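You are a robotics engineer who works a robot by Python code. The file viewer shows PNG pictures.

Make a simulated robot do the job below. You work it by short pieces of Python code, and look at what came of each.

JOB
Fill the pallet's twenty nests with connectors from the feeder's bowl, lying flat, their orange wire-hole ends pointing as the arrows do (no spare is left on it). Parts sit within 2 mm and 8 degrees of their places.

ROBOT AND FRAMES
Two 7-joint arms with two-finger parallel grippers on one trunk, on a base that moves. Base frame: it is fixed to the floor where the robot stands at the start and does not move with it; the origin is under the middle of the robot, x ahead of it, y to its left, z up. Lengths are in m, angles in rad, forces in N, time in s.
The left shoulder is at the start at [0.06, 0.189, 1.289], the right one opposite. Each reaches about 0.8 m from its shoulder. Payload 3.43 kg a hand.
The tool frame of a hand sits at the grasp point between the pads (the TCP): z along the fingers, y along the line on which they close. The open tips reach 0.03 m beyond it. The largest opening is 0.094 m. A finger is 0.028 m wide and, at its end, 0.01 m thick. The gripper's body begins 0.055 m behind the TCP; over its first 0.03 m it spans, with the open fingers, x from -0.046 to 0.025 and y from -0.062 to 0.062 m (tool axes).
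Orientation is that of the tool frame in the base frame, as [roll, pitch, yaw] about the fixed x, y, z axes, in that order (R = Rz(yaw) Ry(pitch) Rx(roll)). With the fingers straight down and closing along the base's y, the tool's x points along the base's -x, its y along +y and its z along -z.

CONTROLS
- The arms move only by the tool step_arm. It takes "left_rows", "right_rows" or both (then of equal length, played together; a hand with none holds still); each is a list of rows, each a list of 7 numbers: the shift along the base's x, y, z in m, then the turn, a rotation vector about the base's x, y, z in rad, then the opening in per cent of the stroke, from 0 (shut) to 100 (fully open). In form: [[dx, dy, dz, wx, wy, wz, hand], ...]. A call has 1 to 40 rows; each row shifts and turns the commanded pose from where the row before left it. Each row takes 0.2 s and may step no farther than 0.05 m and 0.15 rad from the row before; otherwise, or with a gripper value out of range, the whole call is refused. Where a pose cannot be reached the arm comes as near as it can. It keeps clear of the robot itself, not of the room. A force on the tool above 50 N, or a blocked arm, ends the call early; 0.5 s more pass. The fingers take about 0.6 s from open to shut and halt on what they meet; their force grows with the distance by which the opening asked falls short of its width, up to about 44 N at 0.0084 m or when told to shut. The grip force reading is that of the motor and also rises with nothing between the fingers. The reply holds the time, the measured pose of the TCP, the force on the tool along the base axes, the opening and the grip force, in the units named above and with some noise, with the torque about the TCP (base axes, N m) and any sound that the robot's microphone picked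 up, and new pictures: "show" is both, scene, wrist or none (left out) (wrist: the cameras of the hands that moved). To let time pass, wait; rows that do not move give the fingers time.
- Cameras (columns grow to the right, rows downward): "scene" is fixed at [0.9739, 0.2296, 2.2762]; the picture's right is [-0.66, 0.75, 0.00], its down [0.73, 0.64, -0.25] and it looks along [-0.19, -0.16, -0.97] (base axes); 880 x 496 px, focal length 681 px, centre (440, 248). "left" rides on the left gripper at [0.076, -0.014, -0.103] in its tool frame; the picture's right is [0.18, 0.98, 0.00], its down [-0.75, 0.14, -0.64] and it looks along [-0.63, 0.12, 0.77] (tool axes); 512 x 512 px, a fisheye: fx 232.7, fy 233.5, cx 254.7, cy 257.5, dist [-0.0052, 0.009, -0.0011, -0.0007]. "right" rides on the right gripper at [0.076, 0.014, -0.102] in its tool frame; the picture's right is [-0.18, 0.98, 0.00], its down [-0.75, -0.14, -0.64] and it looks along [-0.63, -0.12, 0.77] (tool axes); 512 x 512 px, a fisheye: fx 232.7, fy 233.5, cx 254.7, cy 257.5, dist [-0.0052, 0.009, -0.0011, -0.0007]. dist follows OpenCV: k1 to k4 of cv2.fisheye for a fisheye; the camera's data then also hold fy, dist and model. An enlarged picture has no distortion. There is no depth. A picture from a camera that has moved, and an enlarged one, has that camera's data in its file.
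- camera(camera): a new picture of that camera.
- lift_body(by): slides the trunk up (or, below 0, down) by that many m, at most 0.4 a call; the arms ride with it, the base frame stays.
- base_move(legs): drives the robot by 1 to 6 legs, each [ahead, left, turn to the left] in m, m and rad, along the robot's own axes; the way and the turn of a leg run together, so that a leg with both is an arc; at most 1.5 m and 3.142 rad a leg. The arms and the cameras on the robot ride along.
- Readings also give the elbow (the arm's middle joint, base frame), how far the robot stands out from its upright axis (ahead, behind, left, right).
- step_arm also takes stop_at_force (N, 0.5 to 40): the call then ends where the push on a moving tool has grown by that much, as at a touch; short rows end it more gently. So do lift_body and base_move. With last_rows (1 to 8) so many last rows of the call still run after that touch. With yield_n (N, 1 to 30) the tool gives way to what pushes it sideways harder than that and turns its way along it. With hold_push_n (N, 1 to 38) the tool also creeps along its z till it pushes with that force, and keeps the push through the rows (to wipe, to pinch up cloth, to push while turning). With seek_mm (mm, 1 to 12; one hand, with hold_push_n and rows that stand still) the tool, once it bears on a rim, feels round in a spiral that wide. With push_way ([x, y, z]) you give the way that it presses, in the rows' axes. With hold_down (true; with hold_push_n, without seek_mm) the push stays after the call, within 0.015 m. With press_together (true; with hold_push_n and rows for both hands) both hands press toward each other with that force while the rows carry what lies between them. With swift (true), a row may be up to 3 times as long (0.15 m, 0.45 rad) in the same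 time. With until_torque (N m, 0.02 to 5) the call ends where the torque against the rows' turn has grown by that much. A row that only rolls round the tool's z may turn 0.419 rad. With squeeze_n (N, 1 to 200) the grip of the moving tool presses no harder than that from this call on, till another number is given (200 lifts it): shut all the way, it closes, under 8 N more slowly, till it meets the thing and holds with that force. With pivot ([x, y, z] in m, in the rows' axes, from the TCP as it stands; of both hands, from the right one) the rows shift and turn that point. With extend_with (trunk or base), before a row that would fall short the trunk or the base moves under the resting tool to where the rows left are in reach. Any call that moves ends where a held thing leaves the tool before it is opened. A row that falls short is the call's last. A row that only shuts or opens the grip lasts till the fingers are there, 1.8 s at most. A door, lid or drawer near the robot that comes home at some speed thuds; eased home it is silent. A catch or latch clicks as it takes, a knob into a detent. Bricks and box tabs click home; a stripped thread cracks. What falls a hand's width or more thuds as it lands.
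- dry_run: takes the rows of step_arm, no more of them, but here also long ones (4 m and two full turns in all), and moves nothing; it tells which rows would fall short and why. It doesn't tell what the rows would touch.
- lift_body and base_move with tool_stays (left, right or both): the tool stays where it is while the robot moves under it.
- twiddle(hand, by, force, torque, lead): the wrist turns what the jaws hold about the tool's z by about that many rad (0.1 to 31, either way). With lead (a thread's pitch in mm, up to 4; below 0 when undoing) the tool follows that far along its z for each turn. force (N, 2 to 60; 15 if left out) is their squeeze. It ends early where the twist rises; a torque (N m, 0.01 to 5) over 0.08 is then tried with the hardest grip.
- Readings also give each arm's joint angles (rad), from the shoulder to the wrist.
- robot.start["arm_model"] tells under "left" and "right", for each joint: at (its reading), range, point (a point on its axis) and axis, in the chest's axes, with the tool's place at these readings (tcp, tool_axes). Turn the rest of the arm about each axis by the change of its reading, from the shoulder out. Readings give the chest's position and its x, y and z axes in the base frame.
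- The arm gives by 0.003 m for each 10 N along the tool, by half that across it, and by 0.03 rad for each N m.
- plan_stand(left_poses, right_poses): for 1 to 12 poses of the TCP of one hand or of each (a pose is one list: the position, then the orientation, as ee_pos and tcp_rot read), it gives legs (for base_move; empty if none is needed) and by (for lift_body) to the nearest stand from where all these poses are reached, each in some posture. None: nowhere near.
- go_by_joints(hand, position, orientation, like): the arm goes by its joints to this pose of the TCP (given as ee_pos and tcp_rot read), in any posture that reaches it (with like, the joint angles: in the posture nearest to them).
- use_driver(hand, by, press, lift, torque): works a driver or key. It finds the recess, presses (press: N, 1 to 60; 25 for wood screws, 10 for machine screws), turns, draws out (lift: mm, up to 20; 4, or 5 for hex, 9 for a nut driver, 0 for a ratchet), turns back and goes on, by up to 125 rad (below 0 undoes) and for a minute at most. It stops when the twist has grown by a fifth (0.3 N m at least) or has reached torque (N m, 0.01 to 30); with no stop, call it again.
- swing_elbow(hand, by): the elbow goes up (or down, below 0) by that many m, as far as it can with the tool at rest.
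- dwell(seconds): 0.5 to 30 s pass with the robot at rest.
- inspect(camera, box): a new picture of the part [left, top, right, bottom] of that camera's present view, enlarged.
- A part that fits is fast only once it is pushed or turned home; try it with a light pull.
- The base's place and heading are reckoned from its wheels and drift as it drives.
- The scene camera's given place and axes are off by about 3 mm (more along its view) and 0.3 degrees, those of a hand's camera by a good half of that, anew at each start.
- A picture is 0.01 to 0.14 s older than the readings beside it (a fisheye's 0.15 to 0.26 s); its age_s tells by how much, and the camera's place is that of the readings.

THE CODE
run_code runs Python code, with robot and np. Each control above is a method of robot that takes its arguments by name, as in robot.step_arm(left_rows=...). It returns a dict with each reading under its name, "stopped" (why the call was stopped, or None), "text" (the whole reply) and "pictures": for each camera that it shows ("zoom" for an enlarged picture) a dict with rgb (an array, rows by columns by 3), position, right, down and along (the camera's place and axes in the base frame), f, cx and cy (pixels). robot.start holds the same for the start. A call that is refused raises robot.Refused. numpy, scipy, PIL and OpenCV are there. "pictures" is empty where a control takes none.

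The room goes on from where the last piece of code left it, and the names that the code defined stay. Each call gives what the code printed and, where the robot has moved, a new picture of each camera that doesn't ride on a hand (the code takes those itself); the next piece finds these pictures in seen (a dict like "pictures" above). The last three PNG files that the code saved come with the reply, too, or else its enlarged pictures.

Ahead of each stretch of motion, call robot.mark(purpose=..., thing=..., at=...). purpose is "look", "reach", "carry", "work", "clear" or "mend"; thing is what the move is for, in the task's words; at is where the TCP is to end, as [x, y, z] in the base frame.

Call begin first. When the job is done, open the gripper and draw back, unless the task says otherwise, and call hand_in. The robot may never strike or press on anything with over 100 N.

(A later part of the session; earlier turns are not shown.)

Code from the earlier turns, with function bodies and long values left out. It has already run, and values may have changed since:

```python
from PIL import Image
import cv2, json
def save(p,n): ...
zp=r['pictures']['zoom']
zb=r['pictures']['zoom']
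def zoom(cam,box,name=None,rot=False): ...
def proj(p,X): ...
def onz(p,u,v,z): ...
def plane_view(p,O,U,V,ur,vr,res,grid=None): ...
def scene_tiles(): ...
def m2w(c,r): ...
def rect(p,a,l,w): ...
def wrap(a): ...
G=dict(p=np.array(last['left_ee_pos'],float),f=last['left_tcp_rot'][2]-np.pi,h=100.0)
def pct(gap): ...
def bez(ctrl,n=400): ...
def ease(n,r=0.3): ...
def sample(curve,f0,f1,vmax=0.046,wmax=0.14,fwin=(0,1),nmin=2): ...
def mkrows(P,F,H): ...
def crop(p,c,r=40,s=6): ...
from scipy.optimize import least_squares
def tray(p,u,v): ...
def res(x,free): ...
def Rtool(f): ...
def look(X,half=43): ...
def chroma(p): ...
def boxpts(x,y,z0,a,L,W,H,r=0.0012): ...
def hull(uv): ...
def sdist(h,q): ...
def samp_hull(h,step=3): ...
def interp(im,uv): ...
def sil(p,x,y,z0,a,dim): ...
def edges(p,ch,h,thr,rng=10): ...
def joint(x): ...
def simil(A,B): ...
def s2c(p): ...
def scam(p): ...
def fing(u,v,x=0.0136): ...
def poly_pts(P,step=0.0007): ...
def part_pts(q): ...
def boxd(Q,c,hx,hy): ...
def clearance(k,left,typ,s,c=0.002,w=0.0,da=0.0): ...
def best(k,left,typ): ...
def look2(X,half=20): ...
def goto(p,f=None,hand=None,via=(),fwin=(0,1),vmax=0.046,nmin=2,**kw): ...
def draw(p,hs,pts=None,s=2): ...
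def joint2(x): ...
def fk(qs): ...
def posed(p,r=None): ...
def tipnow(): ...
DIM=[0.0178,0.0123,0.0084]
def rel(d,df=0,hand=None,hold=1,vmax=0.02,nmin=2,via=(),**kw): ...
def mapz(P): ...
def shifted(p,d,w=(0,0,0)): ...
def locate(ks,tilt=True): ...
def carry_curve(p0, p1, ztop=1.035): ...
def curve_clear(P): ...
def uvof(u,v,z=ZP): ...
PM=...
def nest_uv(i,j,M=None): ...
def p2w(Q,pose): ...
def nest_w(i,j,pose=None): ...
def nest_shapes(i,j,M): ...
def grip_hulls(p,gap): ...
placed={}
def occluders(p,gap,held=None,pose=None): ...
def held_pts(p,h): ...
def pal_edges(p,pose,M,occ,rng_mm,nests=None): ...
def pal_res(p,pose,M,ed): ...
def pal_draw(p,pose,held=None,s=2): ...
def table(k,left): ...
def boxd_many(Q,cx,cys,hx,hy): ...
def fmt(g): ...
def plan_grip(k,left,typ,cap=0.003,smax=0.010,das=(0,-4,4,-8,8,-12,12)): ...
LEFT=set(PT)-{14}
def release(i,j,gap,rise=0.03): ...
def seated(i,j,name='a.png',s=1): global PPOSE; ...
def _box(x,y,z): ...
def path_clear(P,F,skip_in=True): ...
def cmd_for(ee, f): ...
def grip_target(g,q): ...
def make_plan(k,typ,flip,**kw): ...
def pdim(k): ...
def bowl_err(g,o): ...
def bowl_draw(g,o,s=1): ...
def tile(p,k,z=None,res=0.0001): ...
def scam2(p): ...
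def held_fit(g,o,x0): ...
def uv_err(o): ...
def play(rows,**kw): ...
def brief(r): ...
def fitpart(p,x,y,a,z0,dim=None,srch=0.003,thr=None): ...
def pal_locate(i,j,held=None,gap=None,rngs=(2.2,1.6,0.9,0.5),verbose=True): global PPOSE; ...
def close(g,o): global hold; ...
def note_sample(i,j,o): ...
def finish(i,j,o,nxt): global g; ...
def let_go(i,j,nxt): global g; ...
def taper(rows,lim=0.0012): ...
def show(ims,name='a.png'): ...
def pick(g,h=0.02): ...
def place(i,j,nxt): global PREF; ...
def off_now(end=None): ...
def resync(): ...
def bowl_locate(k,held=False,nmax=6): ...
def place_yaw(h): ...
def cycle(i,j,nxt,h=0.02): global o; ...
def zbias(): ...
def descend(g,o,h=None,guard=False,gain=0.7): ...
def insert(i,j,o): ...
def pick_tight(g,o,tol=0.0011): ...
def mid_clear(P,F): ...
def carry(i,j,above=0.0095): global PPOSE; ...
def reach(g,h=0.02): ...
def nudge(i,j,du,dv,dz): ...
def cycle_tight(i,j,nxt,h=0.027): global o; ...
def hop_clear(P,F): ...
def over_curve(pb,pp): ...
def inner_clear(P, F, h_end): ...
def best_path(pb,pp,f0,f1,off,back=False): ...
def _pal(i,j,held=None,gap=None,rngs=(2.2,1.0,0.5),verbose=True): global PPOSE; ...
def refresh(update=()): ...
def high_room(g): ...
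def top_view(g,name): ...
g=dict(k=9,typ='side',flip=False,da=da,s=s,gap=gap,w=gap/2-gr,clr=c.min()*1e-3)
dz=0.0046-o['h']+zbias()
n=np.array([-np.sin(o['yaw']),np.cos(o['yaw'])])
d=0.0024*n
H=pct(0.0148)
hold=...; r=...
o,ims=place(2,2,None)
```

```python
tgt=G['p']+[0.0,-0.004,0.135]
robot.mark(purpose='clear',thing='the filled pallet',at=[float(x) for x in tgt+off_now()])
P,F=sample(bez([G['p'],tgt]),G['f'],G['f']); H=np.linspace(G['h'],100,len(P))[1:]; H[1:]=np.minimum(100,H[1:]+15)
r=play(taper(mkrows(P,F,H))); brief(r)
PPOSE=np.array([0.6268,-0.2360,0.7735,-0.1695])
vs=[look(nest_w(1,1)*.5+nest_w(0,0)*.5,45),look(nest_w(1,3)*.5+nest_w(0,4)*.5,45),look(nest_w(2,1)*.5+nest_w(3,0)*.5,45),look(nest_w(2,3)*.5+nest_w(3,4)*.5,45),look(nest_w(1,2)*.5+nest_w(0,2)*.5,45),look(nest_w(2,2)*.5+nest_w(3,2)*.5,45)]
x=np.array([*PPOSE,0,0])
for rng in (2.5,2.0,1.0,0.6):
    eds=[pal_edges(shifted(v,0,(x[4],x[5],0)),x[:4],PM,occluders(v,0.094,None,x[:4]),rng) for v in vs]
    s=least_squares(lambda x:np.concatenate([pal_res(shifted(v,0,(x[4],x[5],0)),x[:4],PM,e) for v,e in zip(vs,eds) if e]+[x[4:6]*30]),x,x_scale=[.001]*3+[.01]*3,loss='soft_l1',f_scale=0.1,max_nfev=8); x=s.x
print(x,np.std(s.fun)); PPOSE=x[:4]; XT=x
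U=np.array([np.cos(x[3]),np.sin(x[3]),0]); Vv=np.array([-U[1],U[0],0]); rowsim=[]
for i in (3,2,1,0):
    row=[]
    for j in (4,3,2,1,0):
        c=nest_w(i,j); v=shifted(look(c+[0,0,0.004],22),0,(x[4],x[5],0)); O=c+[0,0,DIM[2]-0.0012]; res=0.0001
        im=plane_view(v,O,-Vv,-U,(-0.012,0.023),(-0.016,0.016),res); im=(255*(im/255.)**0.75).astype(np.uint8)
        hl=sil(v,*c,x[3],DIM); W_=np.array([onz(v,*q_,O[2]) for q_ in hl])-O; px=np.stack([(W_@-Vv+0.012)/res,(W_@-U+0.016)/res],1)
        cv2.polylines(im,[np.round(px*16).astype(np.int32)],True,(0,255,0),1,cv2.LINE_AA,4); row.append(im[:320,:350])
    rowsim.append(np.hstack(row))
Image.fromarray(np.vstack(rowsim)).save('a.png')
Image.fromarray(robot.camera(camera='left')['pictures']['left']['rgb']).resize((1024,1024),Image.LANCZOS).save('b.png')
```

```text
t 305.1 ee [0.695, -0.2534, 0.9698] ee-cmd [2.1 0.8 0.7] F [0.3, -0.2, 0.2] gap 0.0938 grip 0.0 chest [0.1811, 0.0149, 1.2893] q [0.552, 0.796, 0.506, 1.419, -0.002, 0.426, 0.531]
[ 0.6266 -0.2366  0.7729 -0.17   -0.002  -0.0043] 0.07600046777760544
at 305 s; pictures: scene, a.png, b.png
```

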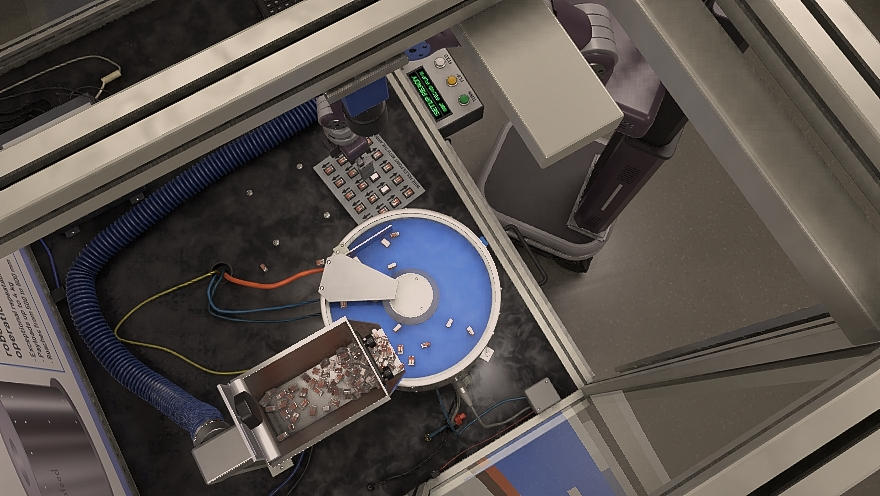

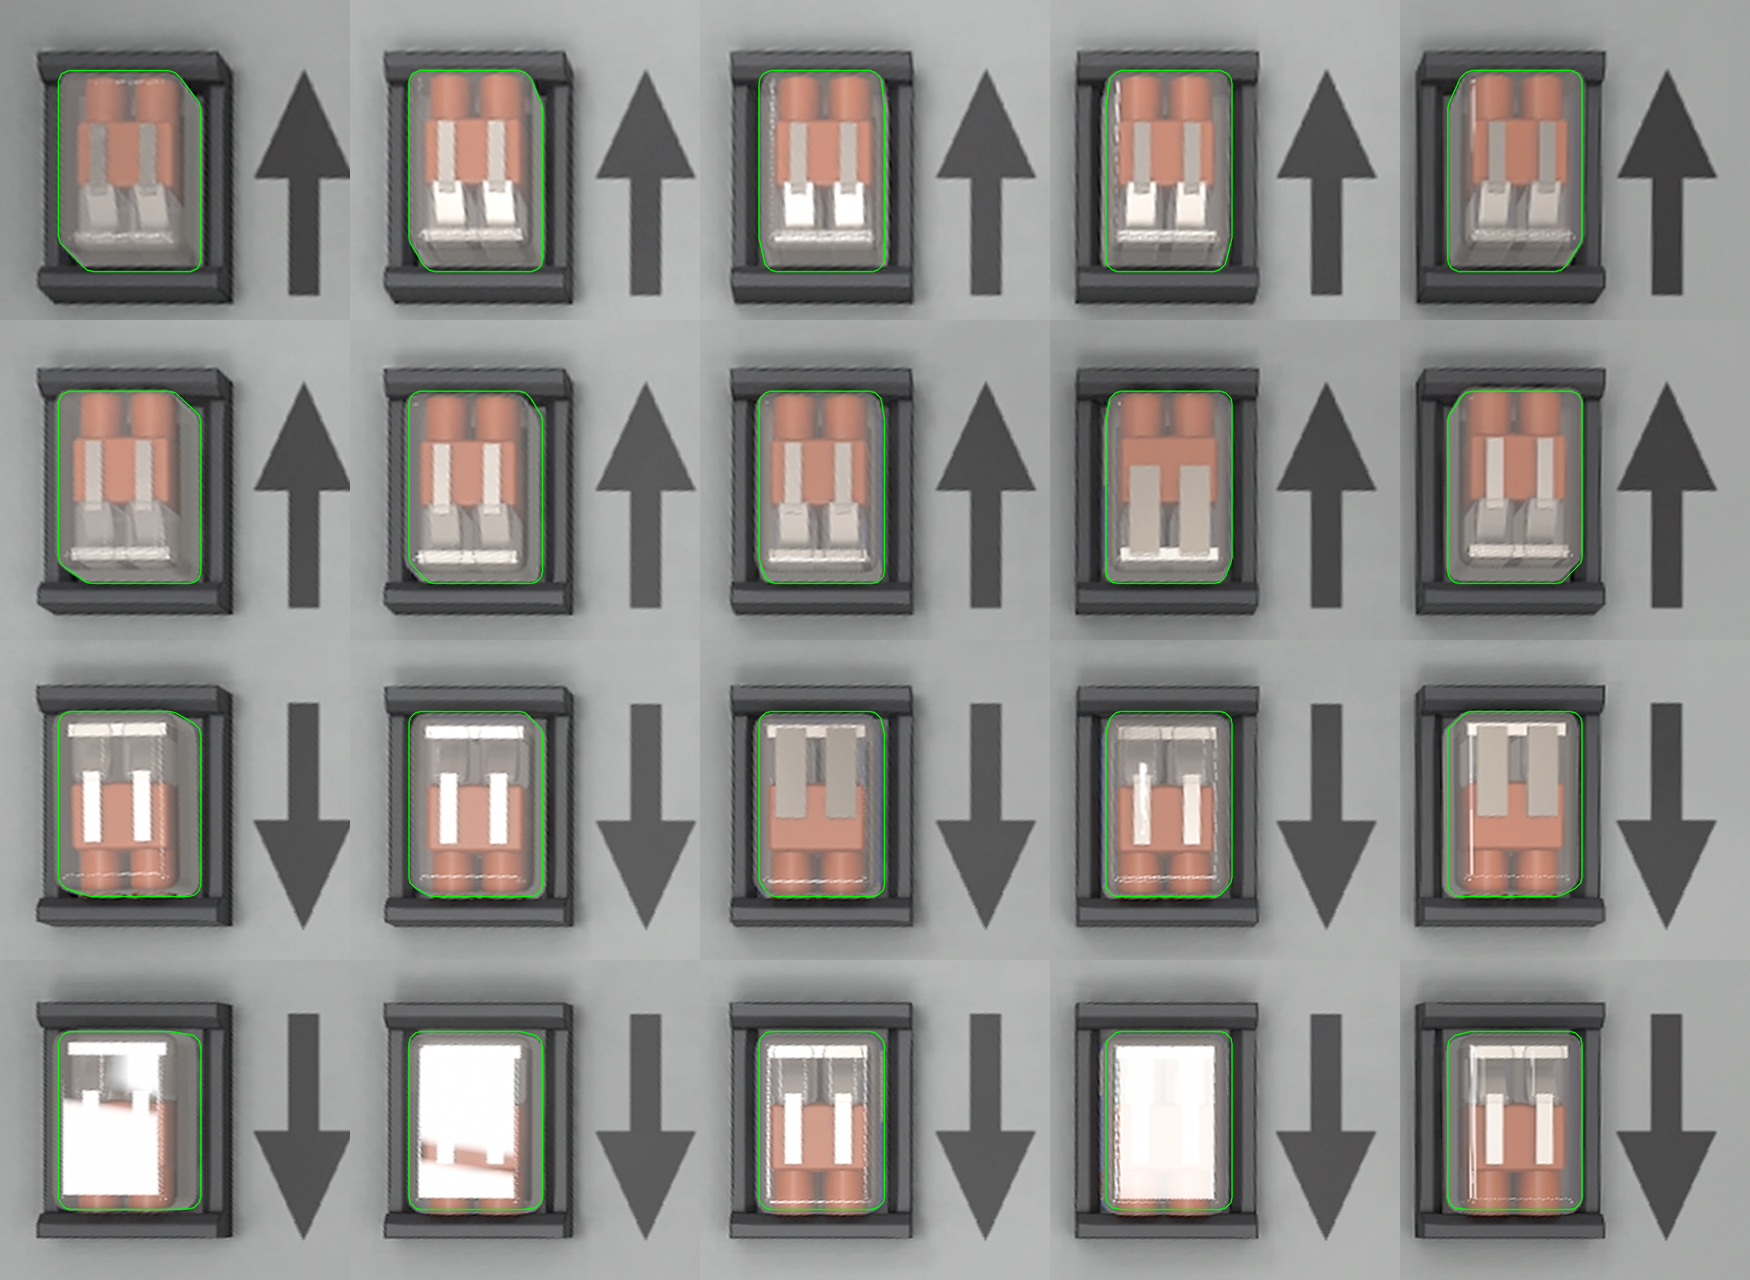

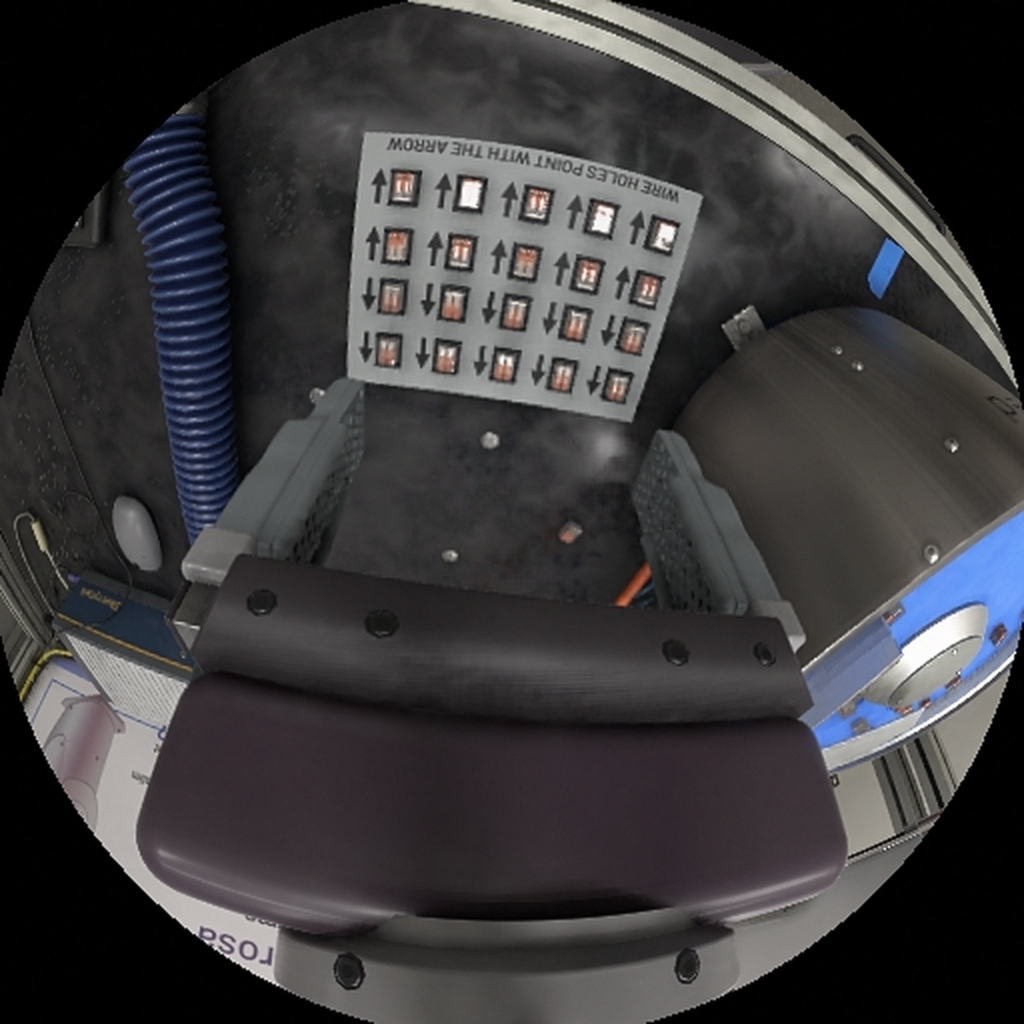

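```python
tgt=np.array([0.53,-0.27,1.10])
robot.mark(purpose='clear',thing='the filled pallet',at=tgt.tolist())
P,F=sample(bez([G['p'],G['p']+[-0.04,0,0.09],tgt]),G['f'],G['f']); rows=taper(mkrows(P,F,100.0)); print(robot.dry_run(left_rows=rows)['text'])
r=play(rows); brief(r)
vo=look(nest_w(1,2)*.5+nest_w(2,2)*.5,52); Image.fromarray(draw(vo,[],s=2)).save('a.png')
zp3=zoom('scene',[300,120,440,240]); save(zp3,'b.png')
a=cv2.cvtColor(zp['rgb'],cv2.COLOR_RGB2GRAY).astype(np.float32); b=cv2.cvtColor(zp3['rgb'],cv2.COLOR_RGB2GRAY).astype(np.float32)
for (y0,y1,x0,x1) in [(170,234,190,254),(240,304,620,684)]:
    print('pallet corner shift mm',np.array(cv2.phaseCorrelate(a[y0:y1,x0:x1].copy(),b[y0:y1,x0:x1].copy(),cv2.createHanningWindow((x1-x0,y1-y0),cv2.CV_32F))[0])*0.57)
refresh()
zb3=zoom('scene',[310,200,510,400]); Image.fromarray(np.vstack([zb['rgb'],zb3['rgb']])).save('c.png')
```

```text
every row is in reach
t 307.2 ee [0.5304, -0.2697, 1.1023] ee-cmd [0.4 0.3 2.3] F [0.9, 0.3, 1.2] gap 0.0938 grip 0.1 chest [0.1801, 0.0156, 1.2895] q [0.178, 0.234, 0.539, 1.901, 0.002, 0.473, 0.901]
pallet corner shift mm [-0.6967  0.2643]
pallet corner shift mm [-0.7302  0.4354]
1 [-0.6 -0.1] -0.2 1.0 | 6 [-0.6 -0.1] 0.1 1.0 | 10 [-1.3 -0.8] -3.6 0.47 | 11 [-0.4 -0.1] -0.1 1.0 | 21 [ 0.2 -0.1] -0.4 0.75 | 22 [0.3 0.1] -0.6 0.91 | 26 [ 0.3 -0.3] -0.3 0.95 | 28 [ 0.3 -0.4] -0.2 0.91 | 29 [ 0.2 -0.4] -0.3 1.0 | 30 [ 0.1 -0.4] 0.1 0.89 |
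at 307 s; pictures: scene, a.png, b.png, c.png
```

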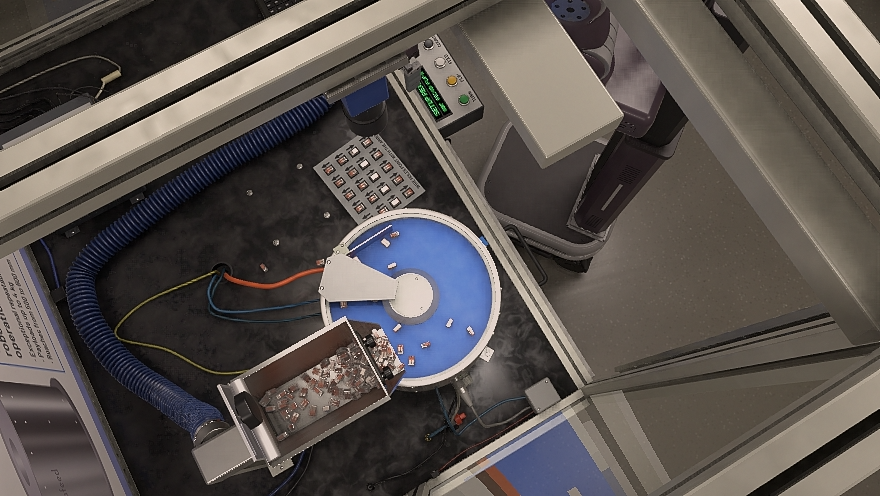

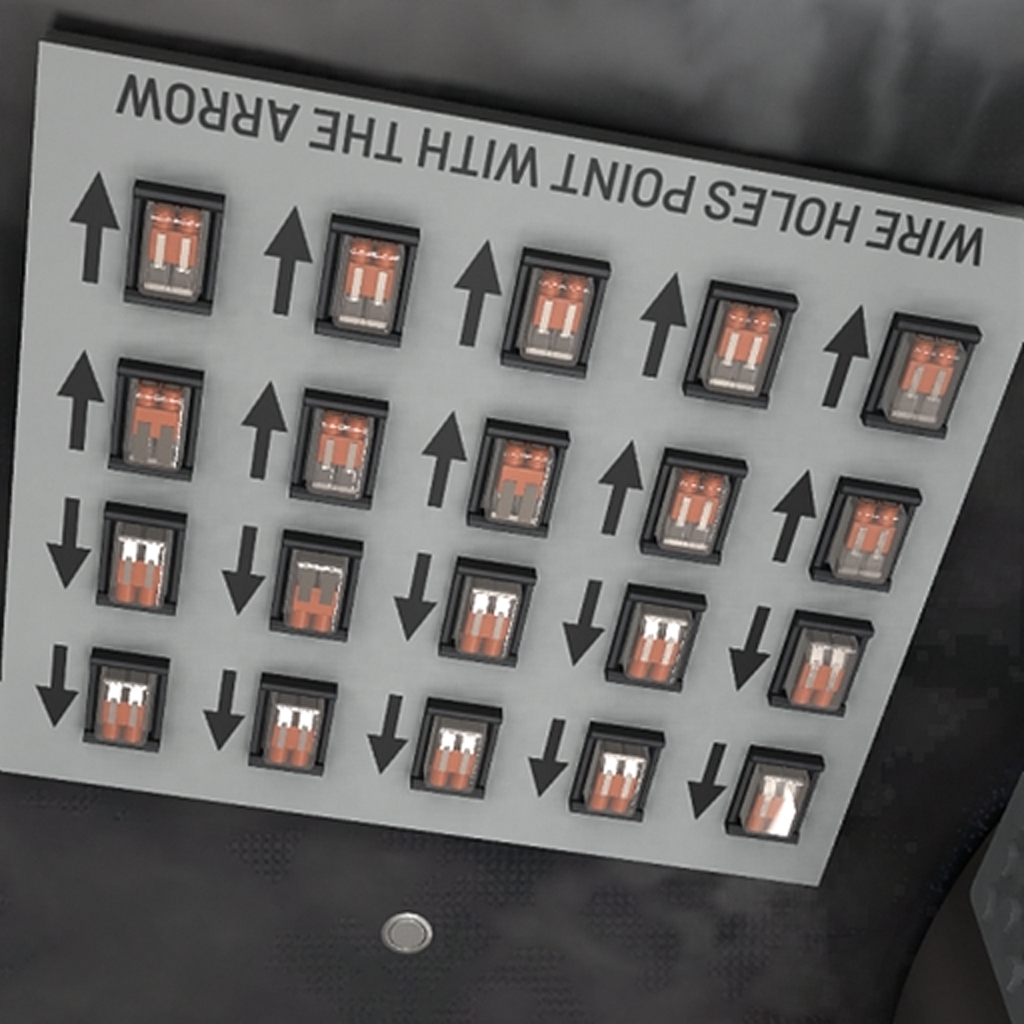

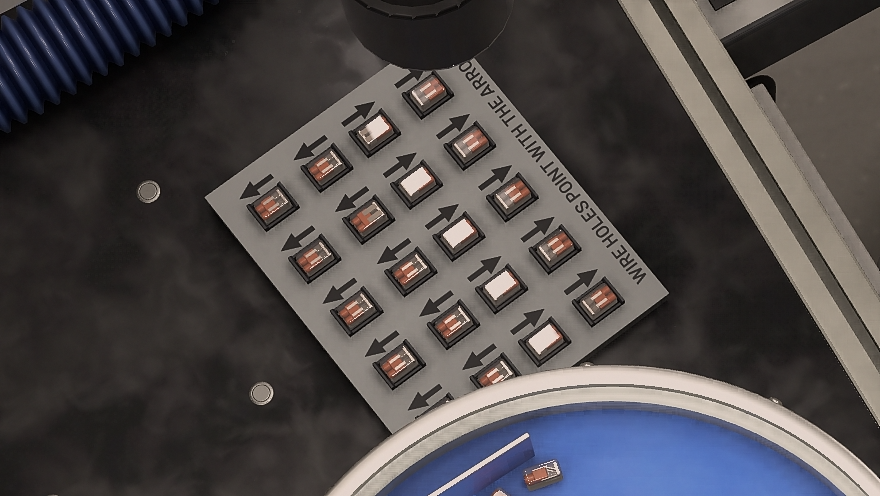

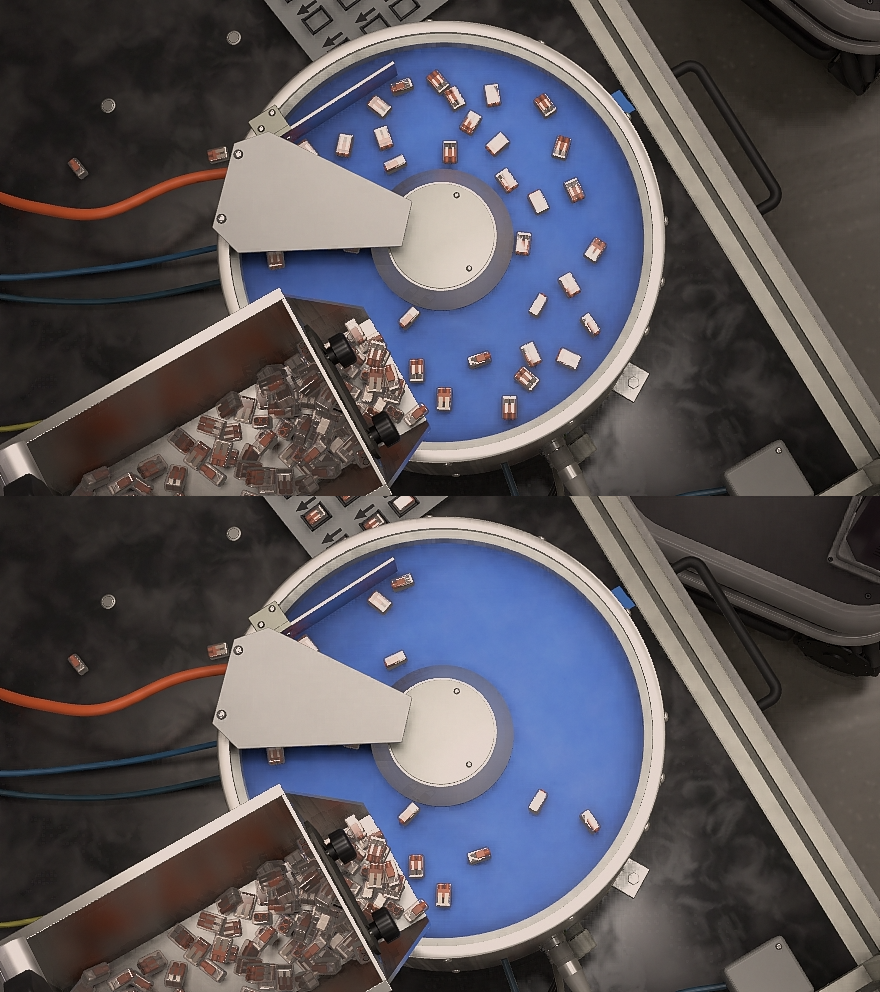

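Request:
hand_in()

```text
Handed in.
```

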